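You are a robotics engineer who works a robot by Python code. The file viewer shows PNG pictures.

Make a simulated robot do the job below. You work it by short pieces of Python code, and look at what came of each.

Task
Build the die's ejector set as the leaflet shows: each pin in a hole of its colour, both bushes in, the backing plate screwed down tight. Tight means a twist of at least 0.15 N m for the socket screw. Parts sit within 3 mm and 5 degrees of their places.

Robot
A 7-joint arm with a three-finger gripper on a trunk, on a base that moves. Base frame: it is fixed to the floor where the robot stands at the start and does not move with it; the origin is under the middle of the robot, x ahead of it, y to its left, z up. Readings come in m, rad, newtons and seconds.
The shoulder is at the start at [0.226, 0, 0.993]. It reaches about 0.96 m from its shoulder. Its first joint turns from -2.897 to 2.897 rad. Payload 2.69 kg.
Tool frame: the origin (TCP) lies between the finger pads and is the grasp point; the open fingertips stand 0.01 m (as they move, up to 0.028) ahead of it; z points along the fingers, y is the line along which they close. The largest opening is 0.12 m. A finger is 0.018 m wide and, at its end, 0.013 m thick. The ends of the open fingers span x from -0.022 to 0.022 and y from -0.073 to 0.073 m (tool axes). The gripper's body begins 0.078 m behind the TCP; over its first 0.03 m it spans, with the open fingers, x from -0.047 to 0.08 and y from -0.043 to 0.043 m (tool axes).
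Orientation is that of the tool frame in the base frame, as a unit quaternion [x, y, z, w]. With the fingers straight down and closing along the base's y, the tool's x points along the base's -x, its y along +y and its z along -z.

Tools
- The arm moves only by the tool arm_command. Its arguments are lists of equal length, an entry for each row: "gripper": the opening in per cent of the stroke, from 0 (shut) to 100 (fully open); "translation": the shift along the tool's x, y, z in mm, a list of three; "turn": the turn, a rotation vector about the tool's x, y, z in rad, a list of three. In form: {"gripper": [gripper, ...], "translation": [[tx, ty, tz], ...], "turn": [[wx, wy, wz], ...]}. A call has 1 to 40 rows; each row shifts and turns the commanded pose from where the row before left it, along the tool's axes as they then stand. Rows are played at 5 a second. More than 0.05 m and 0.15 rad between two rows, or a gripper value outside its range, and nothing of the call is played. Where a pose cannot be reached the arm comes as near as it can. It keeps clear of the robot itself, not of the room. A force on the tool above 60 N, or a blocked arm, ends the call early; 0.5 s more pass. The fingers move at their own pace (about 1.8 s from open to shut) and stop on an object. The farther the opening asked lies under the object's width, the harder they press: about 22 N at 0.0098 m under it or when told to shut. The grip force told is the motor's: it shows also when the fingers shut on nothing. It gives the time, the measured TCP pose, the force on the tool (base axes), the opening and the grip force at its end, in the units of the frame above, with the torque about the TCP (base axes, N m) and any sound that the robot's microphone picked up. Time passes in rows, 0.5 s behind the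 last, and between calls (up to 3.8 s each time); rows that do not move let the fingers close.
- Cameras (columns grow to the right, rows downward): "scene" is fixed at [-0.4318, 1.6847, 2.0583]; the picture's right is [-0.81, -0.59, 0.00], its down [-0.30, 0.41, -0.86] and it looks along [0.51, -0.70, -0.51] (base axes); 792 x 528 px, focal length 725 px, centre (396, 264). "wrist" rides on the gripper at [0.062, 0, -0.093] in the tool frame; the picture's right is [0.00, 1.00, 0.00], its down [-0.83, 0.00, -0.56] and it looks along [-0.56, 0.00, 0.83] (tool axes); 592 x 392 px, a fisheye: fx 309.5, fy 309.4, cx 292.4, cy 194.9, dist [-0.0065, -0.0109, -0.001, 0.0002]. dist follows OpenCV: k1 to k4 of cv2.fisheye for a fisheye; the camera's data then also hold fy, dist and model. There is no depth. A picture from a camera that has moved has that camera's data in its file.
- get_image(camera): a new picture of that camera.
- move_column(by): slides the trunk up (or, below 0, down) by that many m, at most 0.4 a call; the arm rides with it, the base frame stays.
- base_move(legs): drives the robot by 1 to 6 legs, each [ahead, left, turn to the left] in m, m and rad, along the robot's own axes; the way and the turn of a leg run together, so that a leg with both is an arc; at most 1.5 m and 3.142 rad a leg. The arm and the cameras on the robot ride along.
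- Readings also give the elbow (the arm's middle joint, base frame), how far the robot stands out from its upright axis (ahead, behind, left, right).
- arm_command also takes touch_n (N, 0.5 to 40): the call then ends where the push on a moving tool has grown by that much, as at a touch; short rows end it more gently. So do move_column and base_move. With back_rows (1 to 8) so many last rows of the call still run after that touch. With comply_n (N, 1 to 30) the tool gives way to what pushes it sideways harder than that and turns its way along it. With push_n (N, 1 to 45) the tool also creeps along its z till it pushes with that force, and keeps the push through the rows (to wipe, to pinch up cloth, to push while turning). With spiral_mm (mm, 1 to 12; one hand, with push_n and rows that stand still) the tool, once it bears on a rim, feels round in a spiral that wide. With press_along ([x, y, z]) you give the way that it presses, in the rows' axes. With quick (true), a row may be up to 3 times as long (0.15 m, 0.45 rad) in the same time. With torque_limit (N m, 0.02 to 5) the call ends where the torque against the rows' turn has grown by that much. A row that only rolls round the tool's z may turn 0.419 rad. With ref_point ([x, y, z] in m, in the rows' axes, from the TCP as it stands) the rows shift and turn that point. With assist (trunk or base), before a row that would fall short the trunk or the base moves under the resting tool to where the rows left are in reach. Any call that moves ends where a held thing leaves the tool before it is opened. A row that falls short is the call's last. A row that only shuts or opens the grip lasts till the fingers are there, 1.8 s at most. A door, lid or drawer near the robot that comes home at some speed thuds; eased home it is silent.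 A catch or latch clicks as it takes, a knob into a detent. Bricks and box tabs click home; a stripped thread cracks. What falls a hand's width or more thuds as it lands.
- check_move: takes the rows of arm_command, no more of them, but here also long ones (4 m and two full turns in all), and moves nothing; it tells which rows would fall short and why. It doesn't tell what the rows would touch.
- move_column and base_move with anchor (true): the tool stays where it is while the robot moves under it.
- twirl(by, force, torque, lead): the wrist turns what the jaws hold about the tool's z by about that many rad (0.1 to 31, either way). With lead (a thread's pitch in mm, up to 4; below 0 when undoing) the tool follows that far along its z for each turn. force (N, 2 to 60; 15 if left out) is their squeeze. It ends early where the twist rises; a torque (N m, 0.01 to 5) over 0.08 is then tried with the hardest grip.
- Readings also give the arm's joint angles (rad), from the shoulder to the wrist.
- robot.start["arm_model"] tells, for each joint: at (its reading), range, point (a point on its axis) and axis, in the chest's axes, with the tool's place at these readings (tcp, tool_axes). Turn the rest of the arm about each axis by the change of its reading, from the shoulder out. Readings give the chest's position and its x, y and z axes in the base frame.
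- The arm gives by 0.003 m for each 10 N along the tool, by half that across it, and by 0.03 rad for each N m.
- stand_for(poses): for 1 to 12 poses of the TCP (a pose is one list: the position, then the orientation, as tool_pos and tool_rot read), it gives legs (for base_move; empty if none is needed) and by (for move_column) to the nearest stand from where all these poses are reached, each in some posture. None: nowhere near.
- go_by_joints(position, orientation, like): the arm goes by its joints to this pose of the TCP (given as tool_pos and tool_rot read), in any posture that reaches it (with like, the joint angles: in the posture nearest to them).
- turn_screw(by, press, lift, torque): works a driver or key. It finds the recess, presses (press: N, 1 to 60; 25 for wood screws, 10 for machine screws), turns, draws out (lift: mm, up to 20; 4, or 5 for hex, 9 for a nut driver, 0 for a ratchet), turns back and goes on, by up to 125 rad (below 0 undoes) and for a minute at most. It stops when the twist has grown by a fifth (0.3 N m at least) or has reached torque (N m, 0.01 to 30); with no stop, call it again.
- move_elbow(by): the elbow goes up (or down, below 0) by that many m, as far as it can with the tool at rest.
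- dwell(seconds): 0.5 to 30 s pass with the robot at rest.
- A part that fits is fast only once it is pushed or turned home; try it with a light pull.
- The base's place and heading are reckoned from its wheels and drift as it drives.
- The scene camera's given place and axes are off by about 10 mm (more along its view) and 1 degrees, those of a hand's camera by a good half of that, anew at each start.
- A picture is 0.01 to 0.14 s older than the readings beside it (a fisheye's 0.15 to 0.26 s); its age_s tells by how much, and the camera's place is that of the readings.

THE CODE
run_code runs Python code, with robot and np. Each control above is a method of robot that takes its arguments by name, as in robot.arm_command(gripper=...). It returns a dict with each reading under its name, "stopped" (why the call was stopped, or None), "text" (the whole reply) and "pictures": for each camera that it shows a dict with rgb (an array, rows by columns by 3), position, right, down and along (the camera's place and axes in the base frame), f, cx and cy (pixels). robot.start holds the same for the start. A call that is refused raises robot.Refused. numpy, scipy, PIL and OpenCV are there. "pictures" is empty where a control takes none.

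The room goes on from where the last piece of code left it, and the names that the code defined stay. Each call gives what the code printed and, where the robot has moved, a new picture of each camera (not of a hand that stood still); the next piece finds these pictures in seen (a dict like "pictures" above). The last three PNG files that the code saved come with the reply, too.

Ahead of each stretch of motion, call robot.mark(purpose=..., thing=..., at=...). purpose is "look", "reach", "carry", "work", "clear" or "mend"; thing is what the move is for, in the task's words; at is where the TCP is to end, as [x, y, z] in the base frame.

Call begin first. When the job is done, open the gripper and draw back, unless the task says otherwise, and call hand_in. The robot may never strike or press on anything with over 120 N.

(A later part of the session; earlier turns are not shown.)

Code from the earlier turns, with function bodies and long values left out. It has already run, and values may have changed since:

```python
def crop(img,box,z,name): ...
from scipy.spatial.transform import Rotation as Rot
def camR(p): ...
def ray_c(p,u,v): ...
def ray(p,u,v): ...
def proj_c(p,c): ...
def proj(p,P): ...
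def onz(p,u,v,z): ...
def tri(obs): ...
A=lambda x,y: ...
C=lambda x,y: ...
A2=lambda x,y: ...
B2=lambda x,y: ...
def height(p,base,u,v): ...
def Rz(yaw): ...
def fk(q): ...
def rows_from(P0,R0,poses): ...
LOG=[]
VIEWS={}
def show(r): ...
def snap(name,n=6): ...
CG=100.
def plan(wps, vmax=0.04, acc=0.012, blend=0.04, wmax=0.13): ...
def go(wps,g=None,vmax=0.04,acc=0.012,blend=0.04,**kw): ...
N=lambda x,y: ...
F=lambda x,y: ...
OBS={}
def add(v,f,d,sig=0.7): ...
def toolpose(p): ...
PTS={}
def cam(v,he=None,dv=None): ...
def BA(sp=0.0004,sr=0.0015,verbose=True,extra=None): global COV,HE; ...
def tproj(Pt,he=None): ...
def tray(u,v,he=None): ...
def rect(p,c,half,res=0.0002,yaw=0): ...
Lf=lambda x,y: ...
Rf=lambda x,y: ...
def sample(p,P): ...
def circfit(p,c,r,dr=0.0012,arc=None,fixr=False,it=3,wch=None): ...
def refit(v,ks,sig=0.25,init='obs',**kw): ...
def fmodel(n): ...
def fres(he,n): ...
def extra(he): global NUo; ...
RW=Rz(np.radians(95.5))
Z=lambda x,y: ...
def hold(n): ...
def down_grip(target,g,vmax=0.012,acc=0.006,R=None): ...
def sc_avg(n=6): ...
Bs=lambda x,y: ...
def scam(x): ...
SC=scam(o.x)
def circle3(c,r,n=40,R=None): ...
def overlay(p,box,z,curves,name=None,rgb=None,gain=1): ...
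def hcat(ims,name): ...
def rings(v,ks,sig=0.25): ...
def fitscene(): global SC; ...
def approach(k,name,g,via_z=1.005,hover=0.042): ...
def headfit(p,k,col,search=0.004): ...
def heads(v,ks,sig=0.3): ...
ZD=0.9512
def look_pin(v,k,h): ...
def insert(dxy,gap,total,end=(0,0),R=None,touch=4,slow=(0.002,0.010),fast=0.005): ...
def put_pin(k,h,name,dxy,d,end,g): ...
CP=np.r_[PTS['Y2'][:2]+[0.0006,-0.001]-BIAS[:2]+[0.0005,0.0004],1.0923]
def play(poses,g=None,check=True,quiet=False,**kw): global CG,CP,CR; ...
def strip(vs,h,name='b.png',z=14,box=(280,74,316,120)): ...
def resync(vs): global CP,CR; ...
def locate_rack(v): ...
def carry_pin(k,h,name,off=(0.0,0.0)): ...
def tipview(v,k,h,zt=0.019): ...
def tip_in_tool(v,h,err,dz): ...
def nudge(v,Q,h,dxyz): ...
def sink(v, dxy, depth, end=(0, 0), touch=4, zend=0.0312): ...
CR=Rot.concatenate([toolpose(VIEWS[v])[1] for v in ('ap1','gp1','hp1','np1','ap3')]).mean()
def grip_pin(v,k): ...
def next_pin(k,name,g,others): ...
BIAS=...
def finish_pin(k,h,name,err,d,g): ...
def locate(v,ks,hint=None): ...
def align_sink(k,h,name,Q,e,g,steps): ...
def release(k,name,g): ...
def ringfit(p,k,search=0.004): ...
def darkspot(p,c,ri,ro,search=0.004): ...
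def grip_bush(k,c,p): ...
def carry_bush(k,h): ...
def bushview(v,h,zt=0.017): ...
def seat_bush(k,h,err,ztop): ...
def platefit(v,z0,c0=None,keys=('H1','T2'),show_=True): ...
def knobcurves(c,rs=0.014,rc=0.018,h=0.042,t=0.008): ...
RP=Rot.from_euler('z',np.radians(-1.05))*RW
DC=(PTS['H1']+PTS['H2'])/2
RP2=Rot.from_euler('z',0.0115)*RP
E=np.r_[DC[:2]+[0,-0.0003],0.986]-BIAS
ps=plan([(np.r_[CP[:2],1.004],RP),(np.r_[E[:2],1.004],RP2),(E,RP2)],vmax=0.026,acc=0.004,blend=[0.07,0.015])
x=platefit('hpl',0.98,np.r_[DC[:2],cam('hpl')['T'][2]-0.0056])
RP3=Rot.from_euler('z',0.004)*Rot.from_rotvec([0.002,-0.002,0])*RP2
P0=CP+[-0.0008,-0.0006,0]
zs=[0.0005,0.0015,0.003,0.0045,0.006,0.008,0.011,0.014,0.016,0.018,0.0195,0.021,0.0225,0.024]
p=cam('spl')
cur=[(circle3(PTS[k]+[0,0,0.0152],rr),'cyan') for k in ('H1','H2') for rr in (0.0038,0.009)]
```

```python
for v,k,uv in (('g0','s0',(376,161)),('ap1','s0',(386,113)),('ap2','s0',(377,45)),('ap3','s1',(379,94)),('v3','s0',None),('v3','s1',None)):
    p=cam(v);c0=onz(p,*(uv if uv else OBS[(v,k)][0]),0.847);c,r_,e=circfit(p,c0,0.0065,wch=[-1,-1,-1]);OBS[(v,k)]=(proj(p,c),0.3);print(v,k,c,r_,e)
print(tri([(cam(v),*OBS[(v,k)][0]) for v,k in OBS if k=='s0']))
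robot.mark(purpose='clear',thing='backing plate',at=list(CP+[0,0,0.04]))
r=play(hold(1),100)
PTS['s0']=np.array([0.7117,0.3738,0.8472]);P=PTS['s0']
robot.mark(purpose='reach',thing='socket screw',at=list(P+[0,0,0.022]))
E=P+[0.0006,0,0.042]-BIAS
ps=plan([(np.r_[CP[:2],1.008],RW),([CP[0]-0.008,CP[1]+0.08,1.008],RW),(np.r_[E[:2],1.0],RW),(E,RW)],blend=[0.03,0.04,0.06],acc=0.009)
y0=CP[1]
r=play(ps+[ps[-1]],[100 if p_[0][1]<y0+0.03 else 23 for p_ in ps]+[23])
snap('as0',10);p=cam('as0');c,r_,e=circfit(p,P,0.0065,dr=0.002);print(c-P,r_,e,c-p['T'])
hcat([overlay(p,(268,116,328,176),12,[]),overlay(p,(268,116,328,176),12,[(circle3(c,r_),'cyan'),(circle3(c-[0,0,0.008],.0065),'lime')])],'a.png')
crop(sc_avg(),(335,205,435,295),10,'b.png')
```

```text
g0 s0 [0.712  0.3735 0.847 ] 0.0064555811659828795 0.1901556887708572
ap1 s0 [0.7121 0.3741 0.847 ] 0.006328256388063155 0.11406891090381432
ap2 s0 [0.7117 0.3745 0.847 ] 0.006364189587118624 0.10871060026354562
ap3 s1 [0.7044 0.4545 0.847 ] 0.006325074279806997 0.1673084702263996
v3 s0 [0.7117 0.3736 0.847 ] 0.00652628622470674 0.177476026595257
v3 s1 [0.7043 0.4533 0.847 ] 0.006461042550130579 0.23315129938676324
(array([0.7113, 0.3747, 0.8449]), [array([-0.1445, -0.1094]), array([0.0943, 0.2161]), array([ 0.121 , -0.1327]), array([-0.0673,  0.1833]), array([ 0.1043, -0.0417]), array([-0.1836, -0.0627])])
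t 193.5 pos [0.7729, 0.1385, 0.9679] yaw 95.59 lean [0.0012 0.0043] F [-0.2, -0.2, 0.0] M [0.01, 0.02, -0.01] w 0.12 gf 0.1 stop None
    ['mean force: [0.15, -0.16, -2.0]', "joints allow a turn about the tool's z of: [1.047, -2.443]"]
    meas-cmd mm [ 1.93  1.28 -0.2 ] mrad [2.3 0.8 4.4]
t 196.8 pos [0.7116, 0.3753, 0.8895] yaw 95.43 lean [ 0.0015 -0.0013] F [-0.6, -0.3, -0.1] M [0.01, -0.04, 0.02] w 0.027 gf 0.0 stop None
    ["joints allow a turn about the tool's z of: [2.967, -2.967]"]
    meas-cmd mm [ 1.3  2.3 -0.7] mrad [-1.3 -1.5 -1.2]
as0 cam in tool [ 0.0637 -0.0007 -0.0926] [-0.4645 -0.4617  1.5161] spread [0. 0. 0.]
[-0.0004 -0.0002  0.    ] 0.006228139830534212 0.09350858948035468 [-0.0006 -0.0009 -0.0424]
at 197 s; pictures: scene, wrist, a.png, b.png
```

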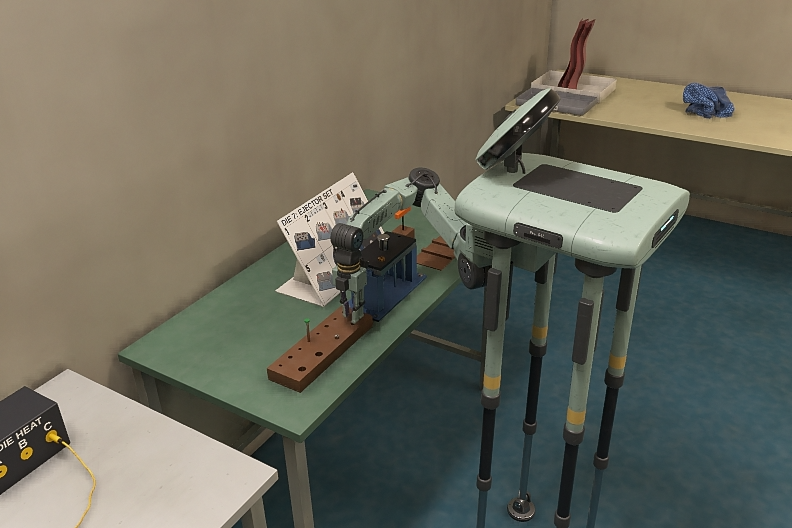

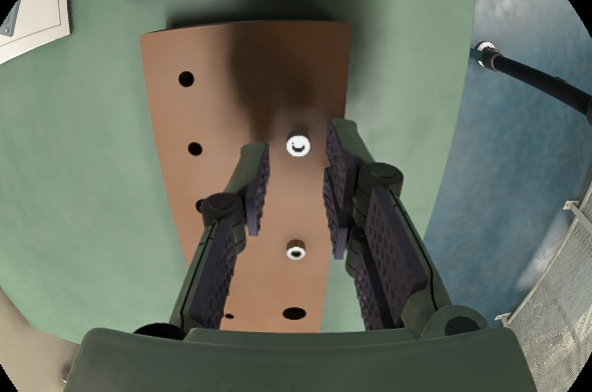

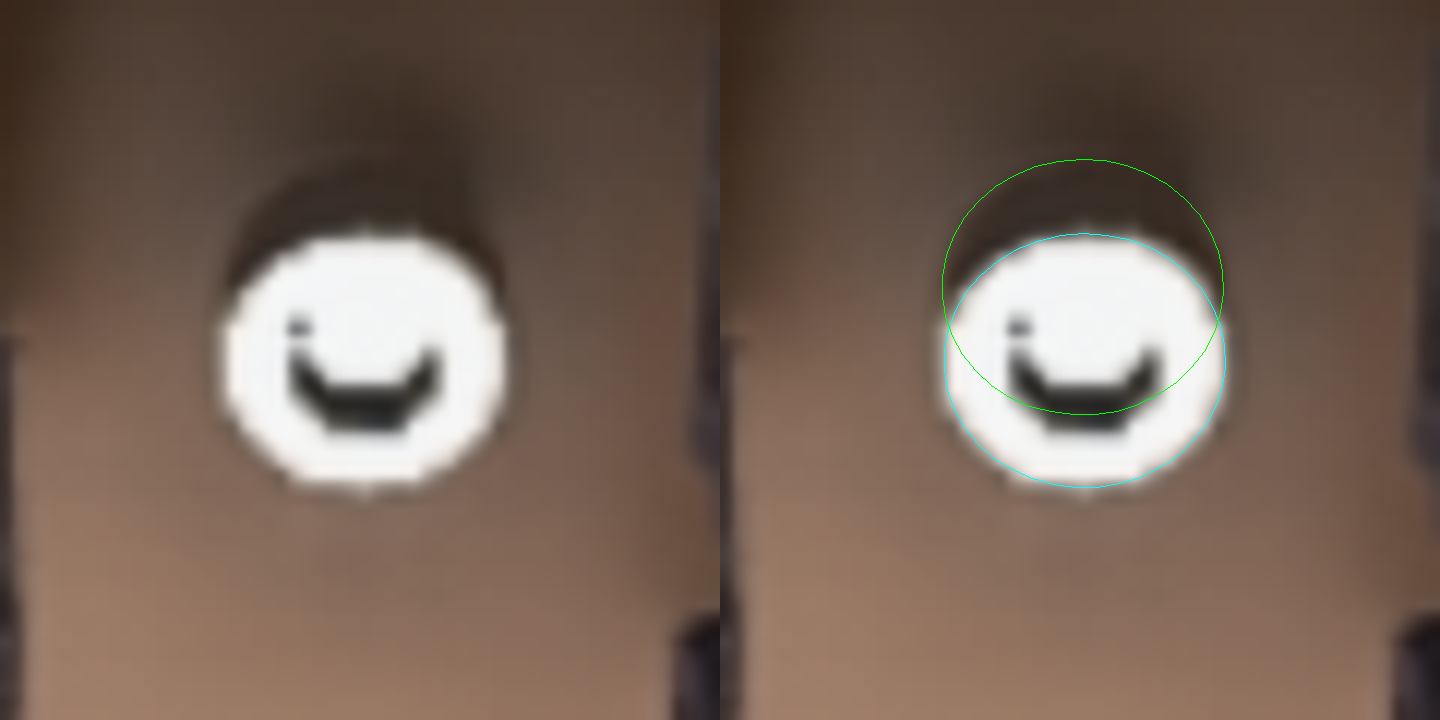

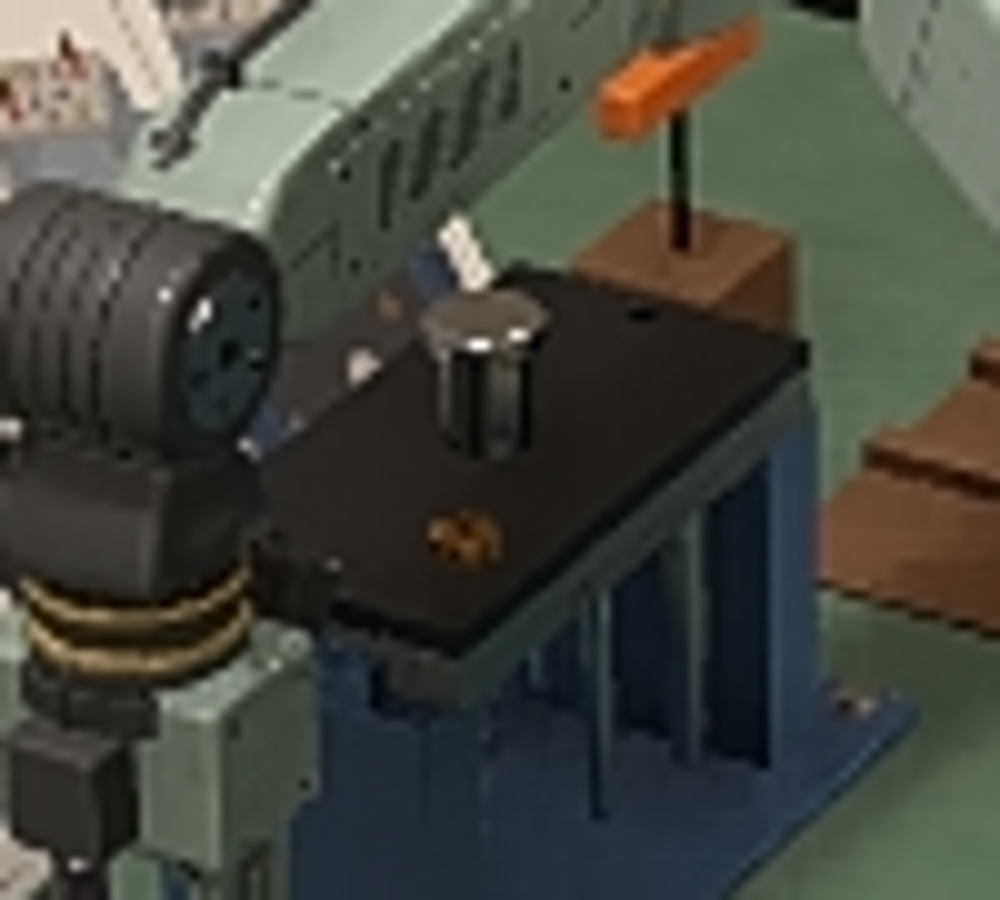

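```python
ZP=ZD+0.010
for k in ('T1','T2'): PTS['q'+k]=np.r_[PTS[k][:2],ZP]
def grip_screw(k,c,p):
    d=c-p['T']-[-0.0007,0.0005,-0.0214];print('corr',d);r=down_grip(CP+d,2,R=RW);assert r['width']>0.009 and r['grip_force']>8
    snap('g'+k,4)
def carry_screw(k,h,zc):
    H=PTS['q'+h];robot.mark(purpose='carry',thing='socket screw',at=list(H+[0,0,0.036]))
    E=H+[0.0007,-0.001,0.061]-BIAS
    ps=plan([([CP[0],CP[1],zc],RW),(np.r_[E[:2],zc],RW),(E+[0,0,0.002],RW)],blend=[0.08,0.02],acc=0.009)
    r=play(ps+[(E,RW),(E,RW)]);v='h'+k;snap(v,10);return v
def screwview(v,h,zt=0.0214,L=0.024,hole=True):
    p=cam(v);H=PTS['q'+h]
    if hole: H,r_,e=darkspot(p,H,0.0046,0.007);print('hole',H-PTS['q'+h],r_,e)
    c,r_,e=circfit(p,p['T']+p['R'].apply([-0.0005,0.0007,zt]),0.0063,dr=0.0015);ax=p['R'].apply([0,0,1])
    print('top in tool',p['R'].inv().apply(c-p['T']),'r %.4f e %.2f'%(r_,e),'top-hole',c-H,'axis',ax)
    sa=sc_avg();u,w=proj(SC,c).round().astype(int);b2=(u-14,w-16,u+14,w+24)
    cur=[(circle3(c,r_),'cyan'),(circle3(c+ax*.008,.0065),'cyan'),(circle3(c+ax*L,.004),'magenta'),(circle3(H,0.0046),'lime')]
    hcat([overlay(p,(273,115,323,185),11,[],gain=1.6),overlay(p,(273,115,323,185),11,cur,gain=1.6),overlay(SC,b2,18,cur[2:],rgb=sa,gain=2.5)],'a.png')
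    return c-H
grip_screw('s0',c,p);v=carry_screw('s0','T2',1.04);d=screwview(v,'T2')
```

```text
corr [ 0.0001 -0.0014 -0.021 ]
t 198.7 pos [0.7134, 0.3719, 0.8686] yaw 95.43 lean [ 0.0015 -0.0013] F [-1.2, -1.0, 2.8] M [0.0, 0.0, 0.01] w 0.0113 gf 16.2 stop None
    ['mean force: [-0.06, -0.2, 0.76]', "joints allow a turn about the tool's z of: [2.967, -2.967]"]
    meas-cmd mm [ 3.    0.3  -0.58] mrad [-1.3 -1.5 -1.2]
gs0 cam in tool [ 0.061   0.0006 -0.0928] [-0.4646 -0.4596  1.5158] spread [0. 0. 0.]
t 201.7 pos [0.765, 0.2288, 1.023] yaw 95.43 lean [ 0.0015 -0.0013] F [0.9, 0.7, 0.6] M [-0.01, 0.02, 0.0] w 0.0113 gf 16.9 stop None
    ["joints allow a turn about the tool's z of: [3.491, -2.618]"]
    meas-cmd mm [ 1.14  0.5  -0.2 ] mrad [-1.3 -1.5 -1.2]
hs0 cam in tool [ 0.0607 -0.002  -0.0919] [-0.4642 -0.4615  1.5141] spread [0. 0. 0.]
hole [-0.0008  0.0011  0.    ] 0.004857814952098842 0.1585882980538545
top in tool [0.0003 0.0009 0.0214] r 0.0061 e 0.08 top-hole [ 0.0006 -0.0021  0.0402] axis [ 0.0008 -0.0004 -1.    ]
at 202 s; pictures: scene, wrist, a.png
```

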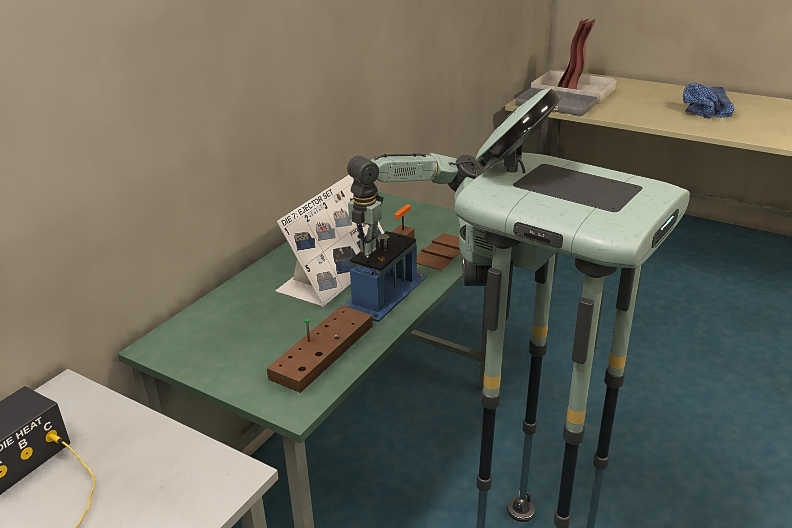

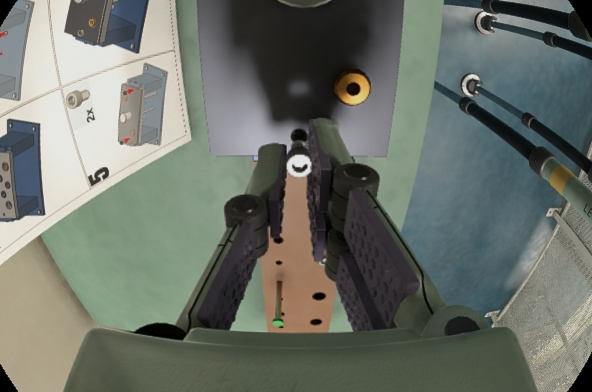

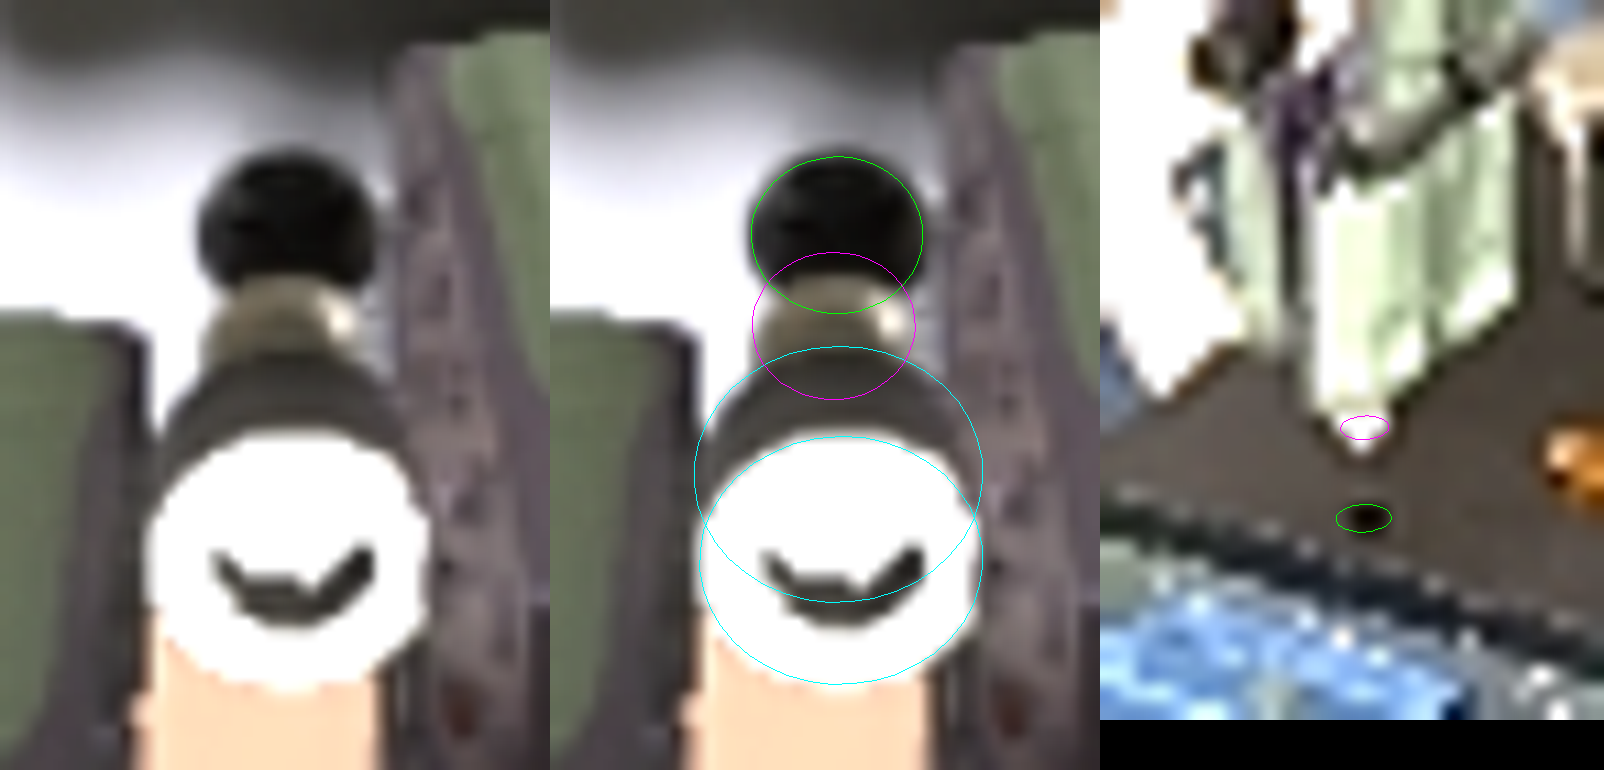

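```python
dd=np.array([-0.0004,0.0012,-0.0125])
r=play([(CP+dd*[0.5,0.5,0.3],CR),(CP+dd*[1,1,0.7],CR),(CP+dd,CR),(CP+dd,CR)]);snap('ns0',10);d=screwview('ns0','T2',0.022)
```

```text
t 202.6 pos [0.7653, 0.2321, 1.0097] yaw 95.43 lean [ 0.0015 -0.0013] F [-0.1, 0.1, 0.4] M [0.05, -0.06, 0.0] w 0.0113 gf 16.2 stop None
    ["joints allow a turn about the tool's z of: [3.491, -2.618]"]
    meas-cmd mm [ 1.84  2.6  -1.  ] mrad [-1.3 -1.5 -1.2]
ns0 cam in tool [ 0.0626 -0.0008 -0.0926] [-0.4655 -0.4592  1.5161] spread [0. 0. 0.]
hole [-0.0018  0.0035  0.    ] 0.005441510475169765 0.31663756803025417
top in tool [0.     0.0009 0.022 ] r 0.0061 e 0.08 top-hole [ 0.0013 -0.002   0.0266] axis [-0.0005 -0.0009 -1.    ]
at 203 s; pictures: scene, wrist, a.png
```

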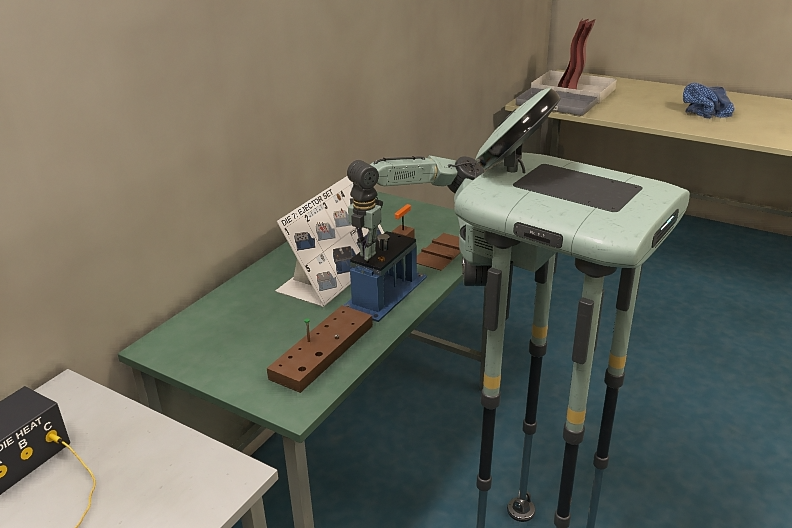

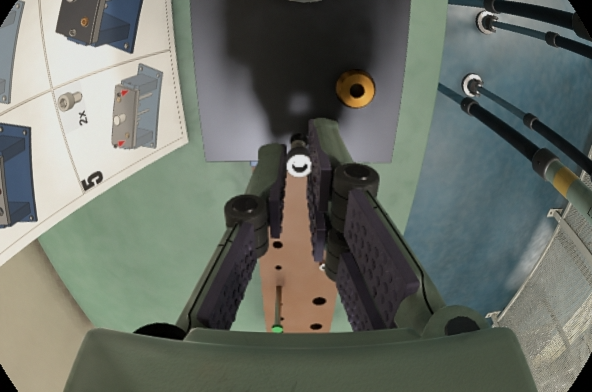

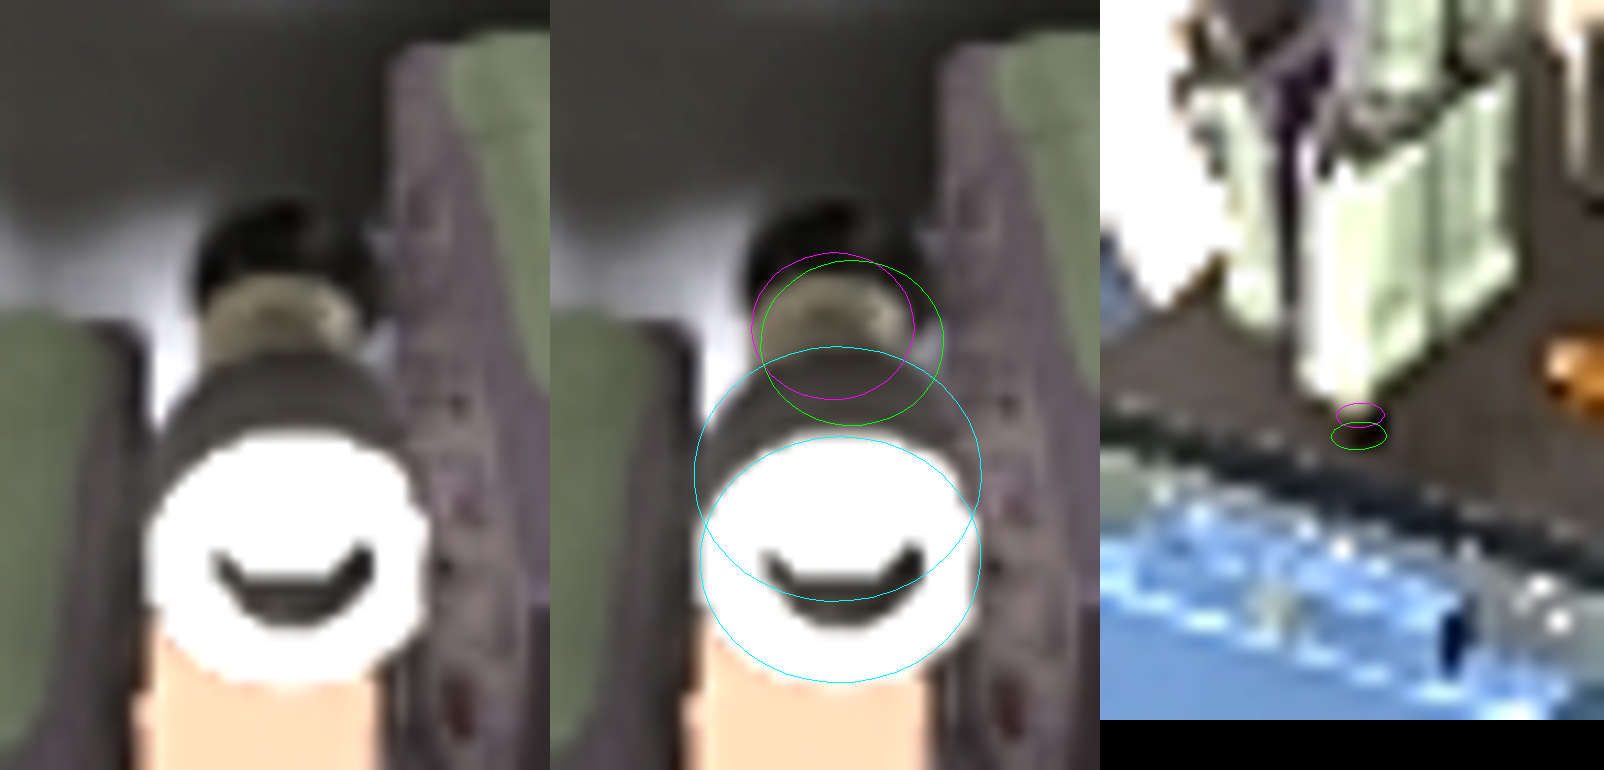

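```python
def bush_off(v,k):
    p=cam(v);B=PTS[k]+[0,0,0.0152];c,r_,e=darkspot(p,B,0.0039,0.008);c2,r2,e2=circfit(p,c,0.009,dr=0.0008,wch=[-1,-1,0]);print(v,k,np.round((c-B)*1000,2),np.round((c2-B)*1000,2),'%.2f %.2f'%(r_*1000,r2*1000));return (c+c2)/2-B
b1=bush_off('hs0','H2');b2=bush_off('ns0','H2')
p=cam('ns0');Hn=PTS['qT2']+[-0.0008,0.0011,0]+b2-b1
top=p['T']+p['R'].apply([0,0.0009,0.022]);print(top-Hn,top-PTS['qT2']-b2)
overlay(p,(273,115,323,185),11,[(circle3(Hn,0.0047),'lime'),(circle3(PTS['qT2']+b2,0.0047),'red')],'a.png',gain=2)
```

```text
hs0 H2 [-0.73  0.53  0.  ] [-0.77  0.48  0.  ] 3.83 8.88
ns0 H2 [-0.28  0.38  0.  ] [-0.3   0.36  0.  ] 3.81 8.69
[-0.0002  0.0006  0.0266] [-0.0002  0.0012  0.0266]
at 203 s; pictures: a.png
```

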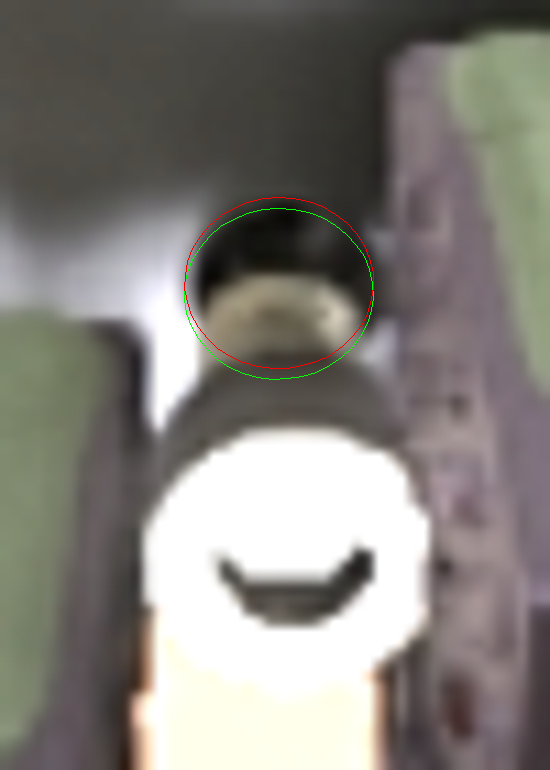

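```python
P0=CP+[-0.0001,-0.0006,0]
r=play([(P0-[0,0,z],CR) for z in np.arange(0.001,0.0175,0.0015)],touch_n=4)
snap('ss0',8);b=bush_off('ss0','H2');d=screwview('ss0','T2',0.022,hole=False);print(d-b)
```

```text
t 205.3 pos [0.767, 0.2306, 0.9993] yaw 95.43 lean [-0.0028 -0.0001] F [0.4, 0.0, 0.5] M [0.01, 0.03, 0.0] w 0.0111 gf 16.0 stop stopped in row 11: the force on the tool changed by as much as was asked; the commanded pose now lies on the row's line, as far along as the tool got
    ["joints allow a turn about the tool's z of: [3.491, -2.618]", "stopped in row 11: the force on the tool changed by as much as was asked; the commanded pose now lies on the row's line, as far along as the tool got"]
    meas-cmd mm [3.64 1.7  0.  ] mrad [-0.1  2.8 -1.2]
ss0 cam in tool [ 0.0623  0.0008 -0.0915] [-0.4608 -0.4623  1.5138] spread [0. 0. 0.]
ss0 H2 [-0.55  1.13  0.  ] [-0.54  1.05  0.  ] 3.87 8.90
top in tool [0.0002 0.0008 0.022 ] r 0.0061 e 0.15 top-hole [ 0.0007 -0.      0.0156] axis [-0.0021  0.0001 -1.    ]
[ 0.0012 -0.0011  0.0156]
at 205 s; pictures: scene, wrist, a.png
```

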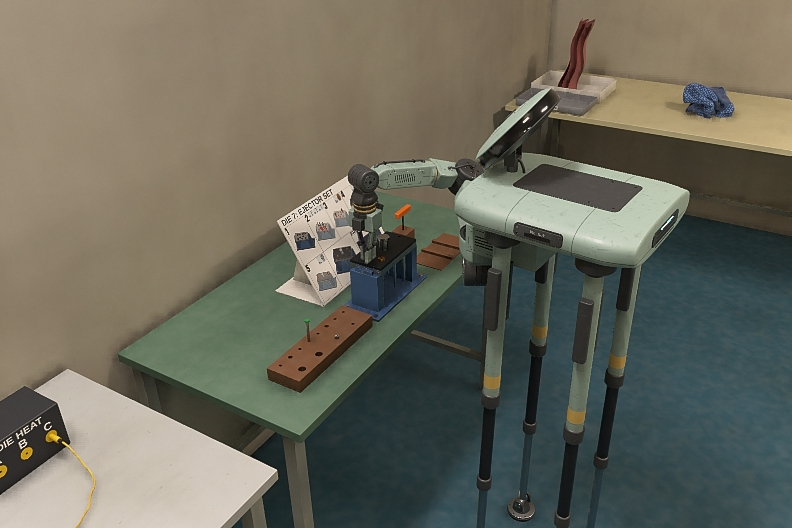

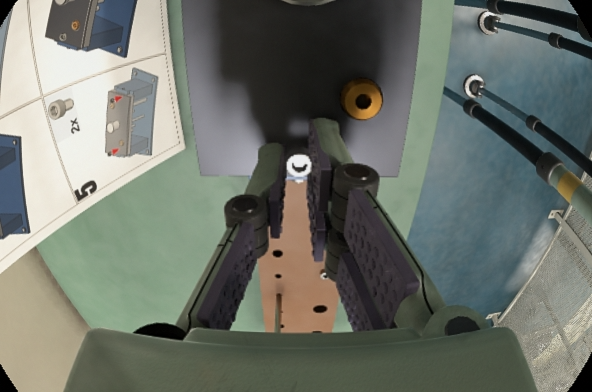

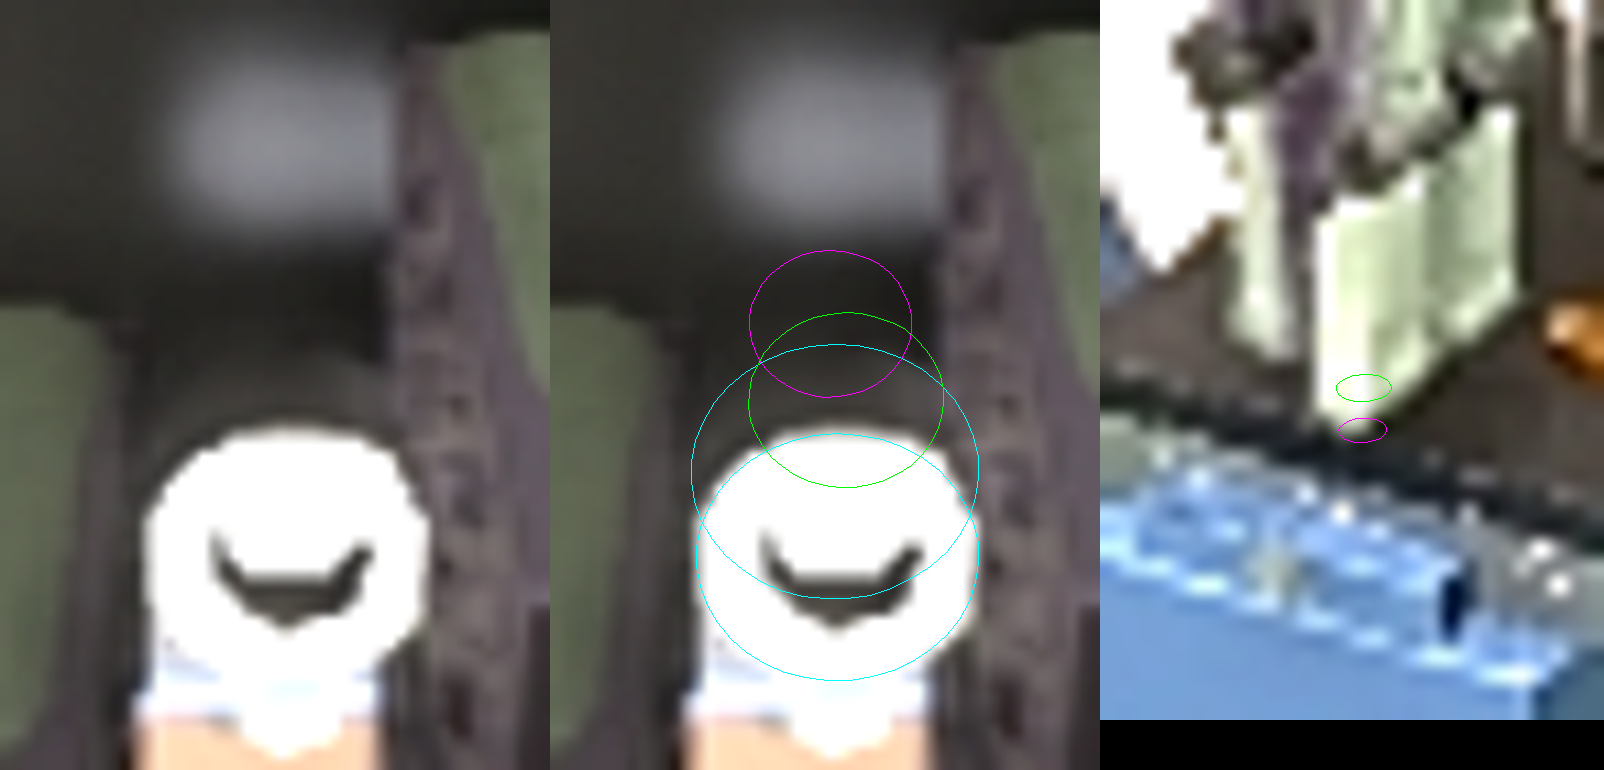

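```python
robot.mark(purpose='work',thing='socket screw',at=list(PTS['qT2']+[0,0,0.034]))
r=play([(CP+[-0.0006,0.0004,-0.001],CR)])
r=robot.twirl(by=12.5,force=16,lead=1.25);LOG.append(r);print(r['text'])
snap('tw0',8);crop(VIEWS['tw0']['rgb'],(196,60,396,240),5,'a.png');crop(sc_avg(),(335,215,415,285),12,'b.png')
```

```text
t 205.6 pos [0.7669, 0.2306, 0.9993] yaw 95.35 lean [0.0028 0.0001] F [4.5, -1.0, 3.1] M [0.02, -0.03, 0.01] w 0.0111 gf 16.7 stop None
    ["joints allow a turn about the tool's z of: [3.491, -2.618]"]
    meas-cmd mm [4.14 1.3  1.  ] mrad [ 0.1 -2.8 -2.6]
t: 235.7
tool_pos: [0.7635, 0.2296, 0.9956]
tool_rot: [0.641, 0.767, 0.0, -0.003]
contact_force: [0.1, 0.3, -0.7]
mean force: [-0.03, -0.56, 0.89]
moment: [0.0, -0.02, -0.02]
width: 0.018
grip_force: 0.0
joint angles: [0.981, 1.887, -1.173, 2.121, 2.058, -1.723, 2.639]
elbow: [0.6208, -0.0936, 1.1597]
trunk travel left (down, up): [-0.613, 0.0]
robot x, y, heading: [0.179, 0.164, 0.003]
stands out: [0.631, 0.306, 0.306, 0.326]
chest position: [0.3059, 0.1658, 1.035]
chest axes: [[1.0, 0.0038, 0.0003], [-0.0038, 1.0, -0.0001], [-0.0003, 0.0001, 1.0]]
fingers rolled: 12.497
strokes: 5
tw0 cam in tool [ 0.0615 -0.0003 -0.0922] [-0.4638 -0.4618  1.5168] spread [0. 0. 0.]
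at 236 s; pictures: scene, wrist, a.png, b.png
```

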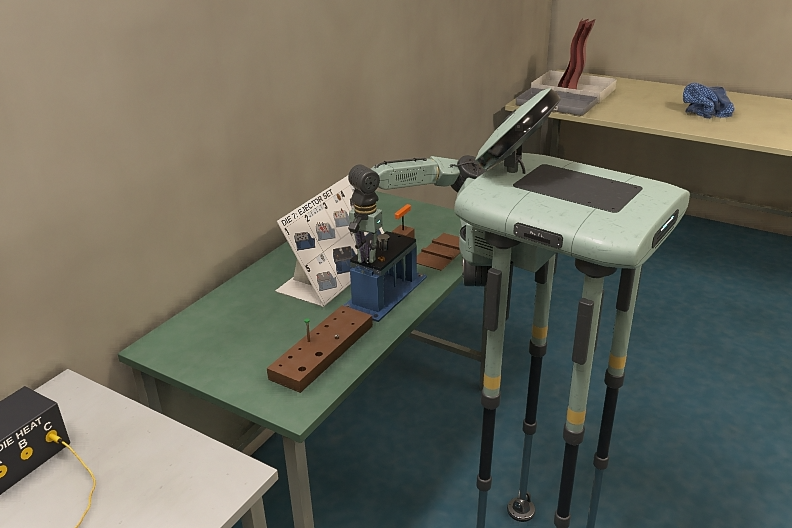

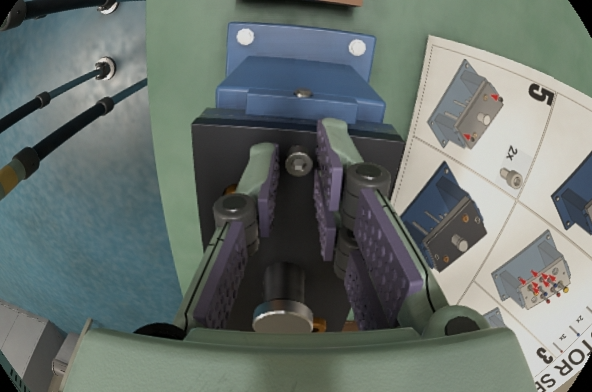

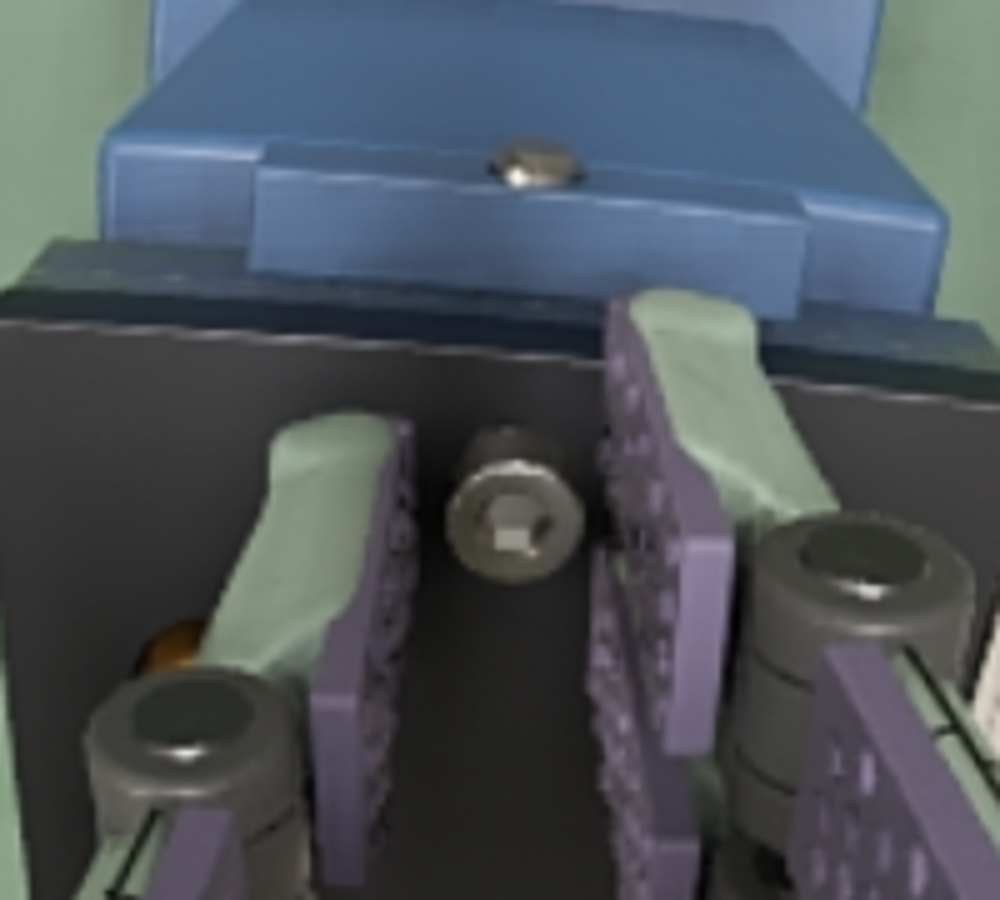

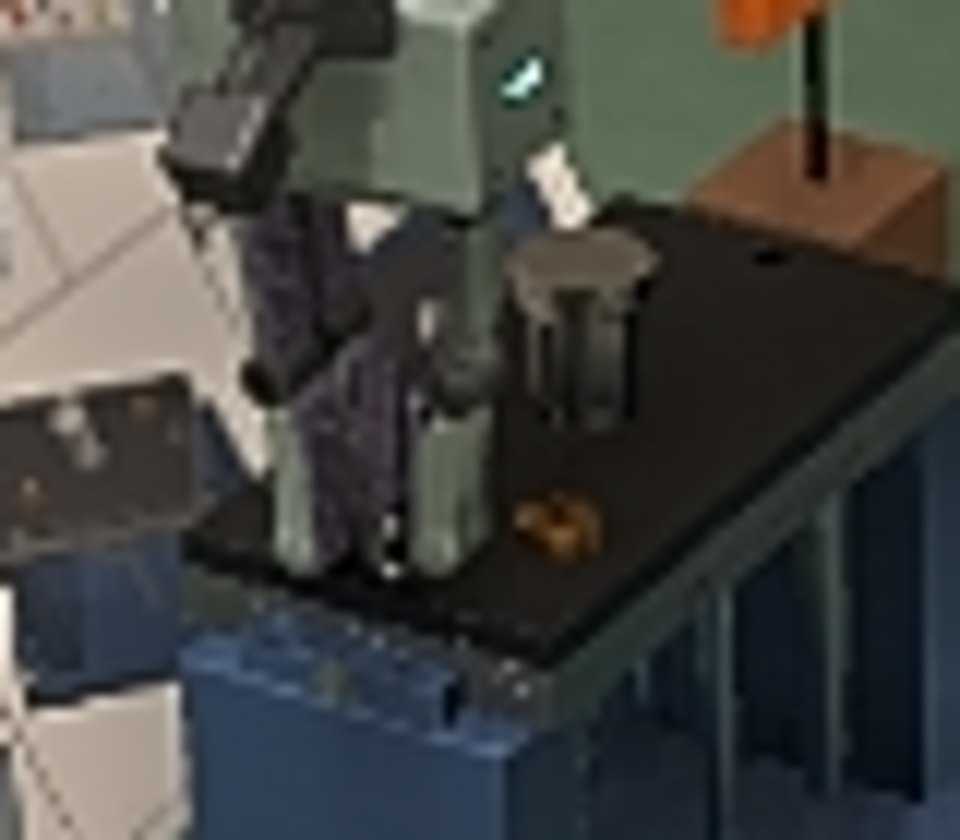

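```python
def sync(v):
    global CP,CR,CG
    p=cam(v);CP=p['T']-BIAS;CR=p['R'];CG=LOG[-1]['width']/0.12*100
sync('tw0');p=cam('tw0')
o,dr=ray(p,196+515/5-.5,60+522/5-.5);ed=onz(p,196+515/5-.5,60+358/5-.5,ZP);print('edge-T2',ed-PTS['qT2'])
yy=ed[1]-0.0127;print('head',o+dr*(yy-o[1])/dr[1]-PTS['qT2'])
p0=cam('as0');c1,r_,e=circfit(p0,[0.7044,0.4545,0.847],0.0063,dr=0.002,wch=[-1,-1,-1]);print(c1)
PTS['s1']=np.array([0.7043,0.4538,0.847]);P=PTS['s1']
robot.mark(purpose='reach',thing='socket screw',at=list(P+[0,0,0.022]))
E=P+[0.0004,-0.001,0.042]-BIAS
ps=plan([(np.r_[CP[:2],1.022],Rz(np.radians(-70))),(np.r_[E[:2]+[0,-0.02],0.99],Rz(np.radians(70))),(E+[0,0,0.02],RW),(E,RW)],blend=[0.015,0.06,0.02],acc=0.009,wmax=0.145)
r=play(ps+[ps[-1]],23)
snap('as1',10);p=cam('as1');c,r_,e=circfit(p,P,0.0063,dr=0.003,wch=[-1,-1,-1]);print(c-P,r_,e,c-p['T'])
overlay(p,(268,116,328,176),12,[(circle3(c,r_),'cyan'),(circle3(c-[0,0,0.008],.0065),'lime')],'a.png')
crop(sc_avg(),(335,215,415,285),12,'b.png')
```

```text
edge-T2 [-0.0034  0.0119  0.    ]
head [-0.001  -0.0008  0.0101]
[0.7041 0.4528 0.847 ]
t 241.7 pos [0.7041, 0.4541, 0.8873] yaw 95.27 lean [-0.0026 -0.0058] F [0.1, 0.4, -0.3] M [-0.01, 0.02, -0.01] w 0.0281 gf 0.2 stop None
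    ["joints allow a turn about the tool's z of: [2.967, -3.142]"]
    meas-cmd mm [ 1.4  2.1 -2.7] mrad [-5.8  2.6 -4.1]
as1 cam in tool [ 0.0631 -0.0001 -0.0924] [-0.4633 -0.4593  1.5167] spread [0. 0. 0.]
[-0.0003 -0.0015  0.    ] 0.006145309906630768 0.010055055622375329 [-0.     -0.0011 -0.0402]
at 242 s; pictures: scene, wrist, a.png, b.png
```

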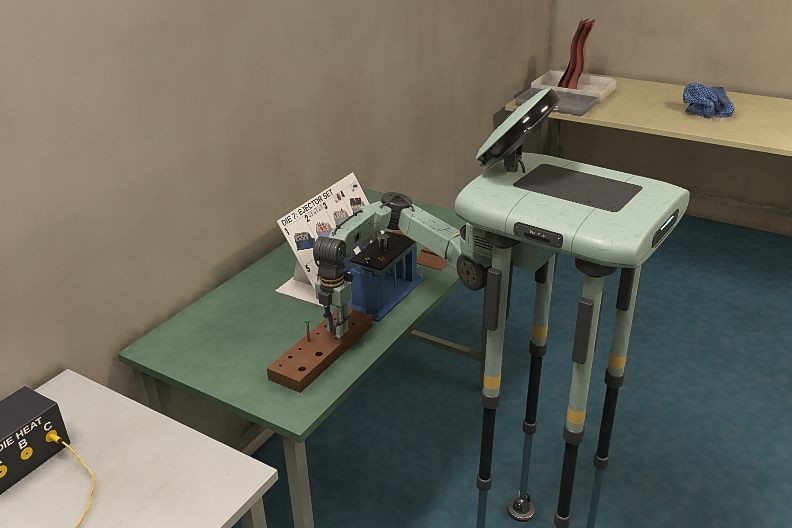

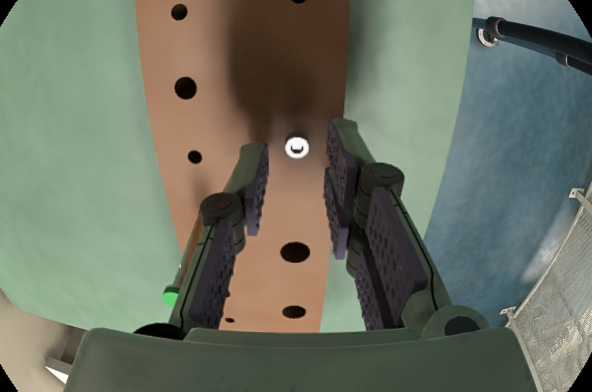

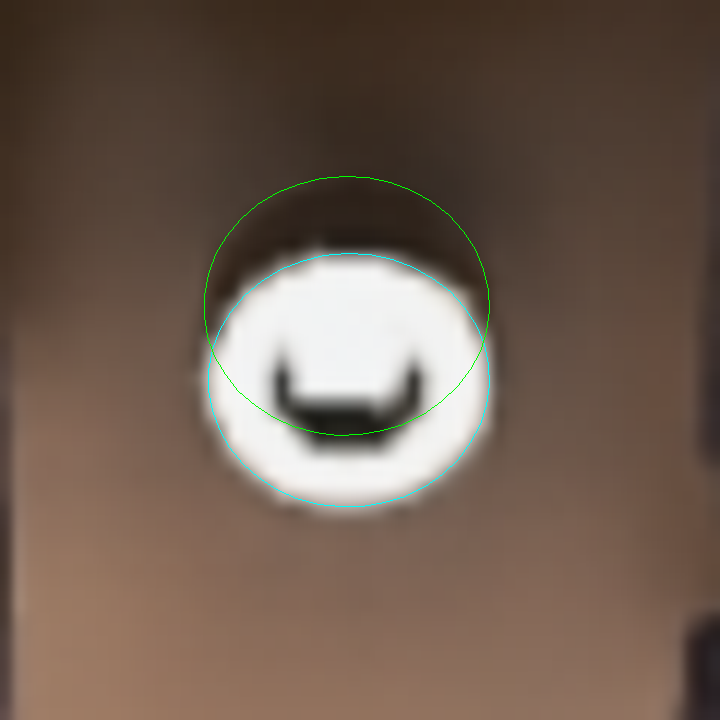

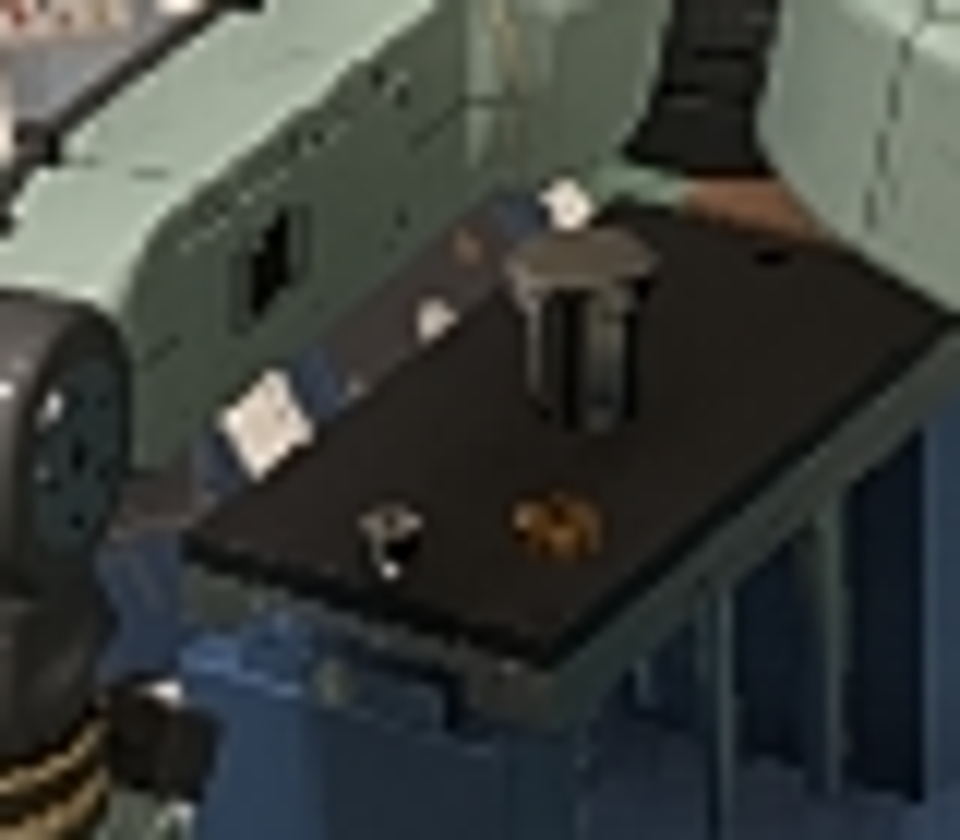

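```python
CR=p['R']
grip_screw('s1',c+[0,0,0.0005],p);BIAS=np.array([0.002,0.0015,-0.002]);v=carry_screw('s1','T1',1.068);d=screwview(v,'T1',0.022);b1=bush_off(v,'H1')
```

```text
corr [ 0.0007 -0.0016 -0.0183]
t 243.4 pos [0.7054, 0.4532, 0.8696] yaw 95.84 lean [-0.0018  0.007 ] F [-0.6, -0.7, 1.5] M [-0.02, 0.02, -0.01] w 0.0112 gf 17.9 stop None
    ['mean force: [-0.13, 0.08, 0.62]', "joints allow a turn about the tool's z of: [2.967, -3.142]"]
    meas-cmd mm [ 2.05  2.84 -2.08] mrad [7.  1.8 5.9]
gs1 cam in tool [ 0.0634  0.001  -0.0935] [-0.4631 -0.4583  1.5178] spread [0. 0. 0.]
t 248.0 pos [0.7848, 0.0465, 1.0212] yaw 95.84 lean [-0.0018  0.007 ] F [0.5, -0.4, 0.8] M [0.03, 0.01, 0.0] w 0.0112 gf 17.7 stop None
    ["joints allow a turn about the tool's z of: [0.524, -2.094]"]
    meas-cmd mm [ 3.66  1.33 -3.  ] mrad [7.  1.8 5.9]
hs1 cam in tool [ 0.0635 -0.0001 -0.0908] [-0.4613 -0.4608  1.5158] spread [0. 0. 0.]
hole [0.0003 0.0007 0.    ] 0.004983370324531351 0.14194453552254058
top in tool [0.0005 0.0009 0.022 ] r 0.0061 e 0.15 top-hole [ 0.0012 -0.0032  0.0371] axis [-0.0019  0.0068 -1.    ]
hs1 H1 [0.46 0.1  0.  ] [1.11 0.04 0.  ] 3.61 8.25
at 248 s; pictures: scene, wrist, a.png
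```

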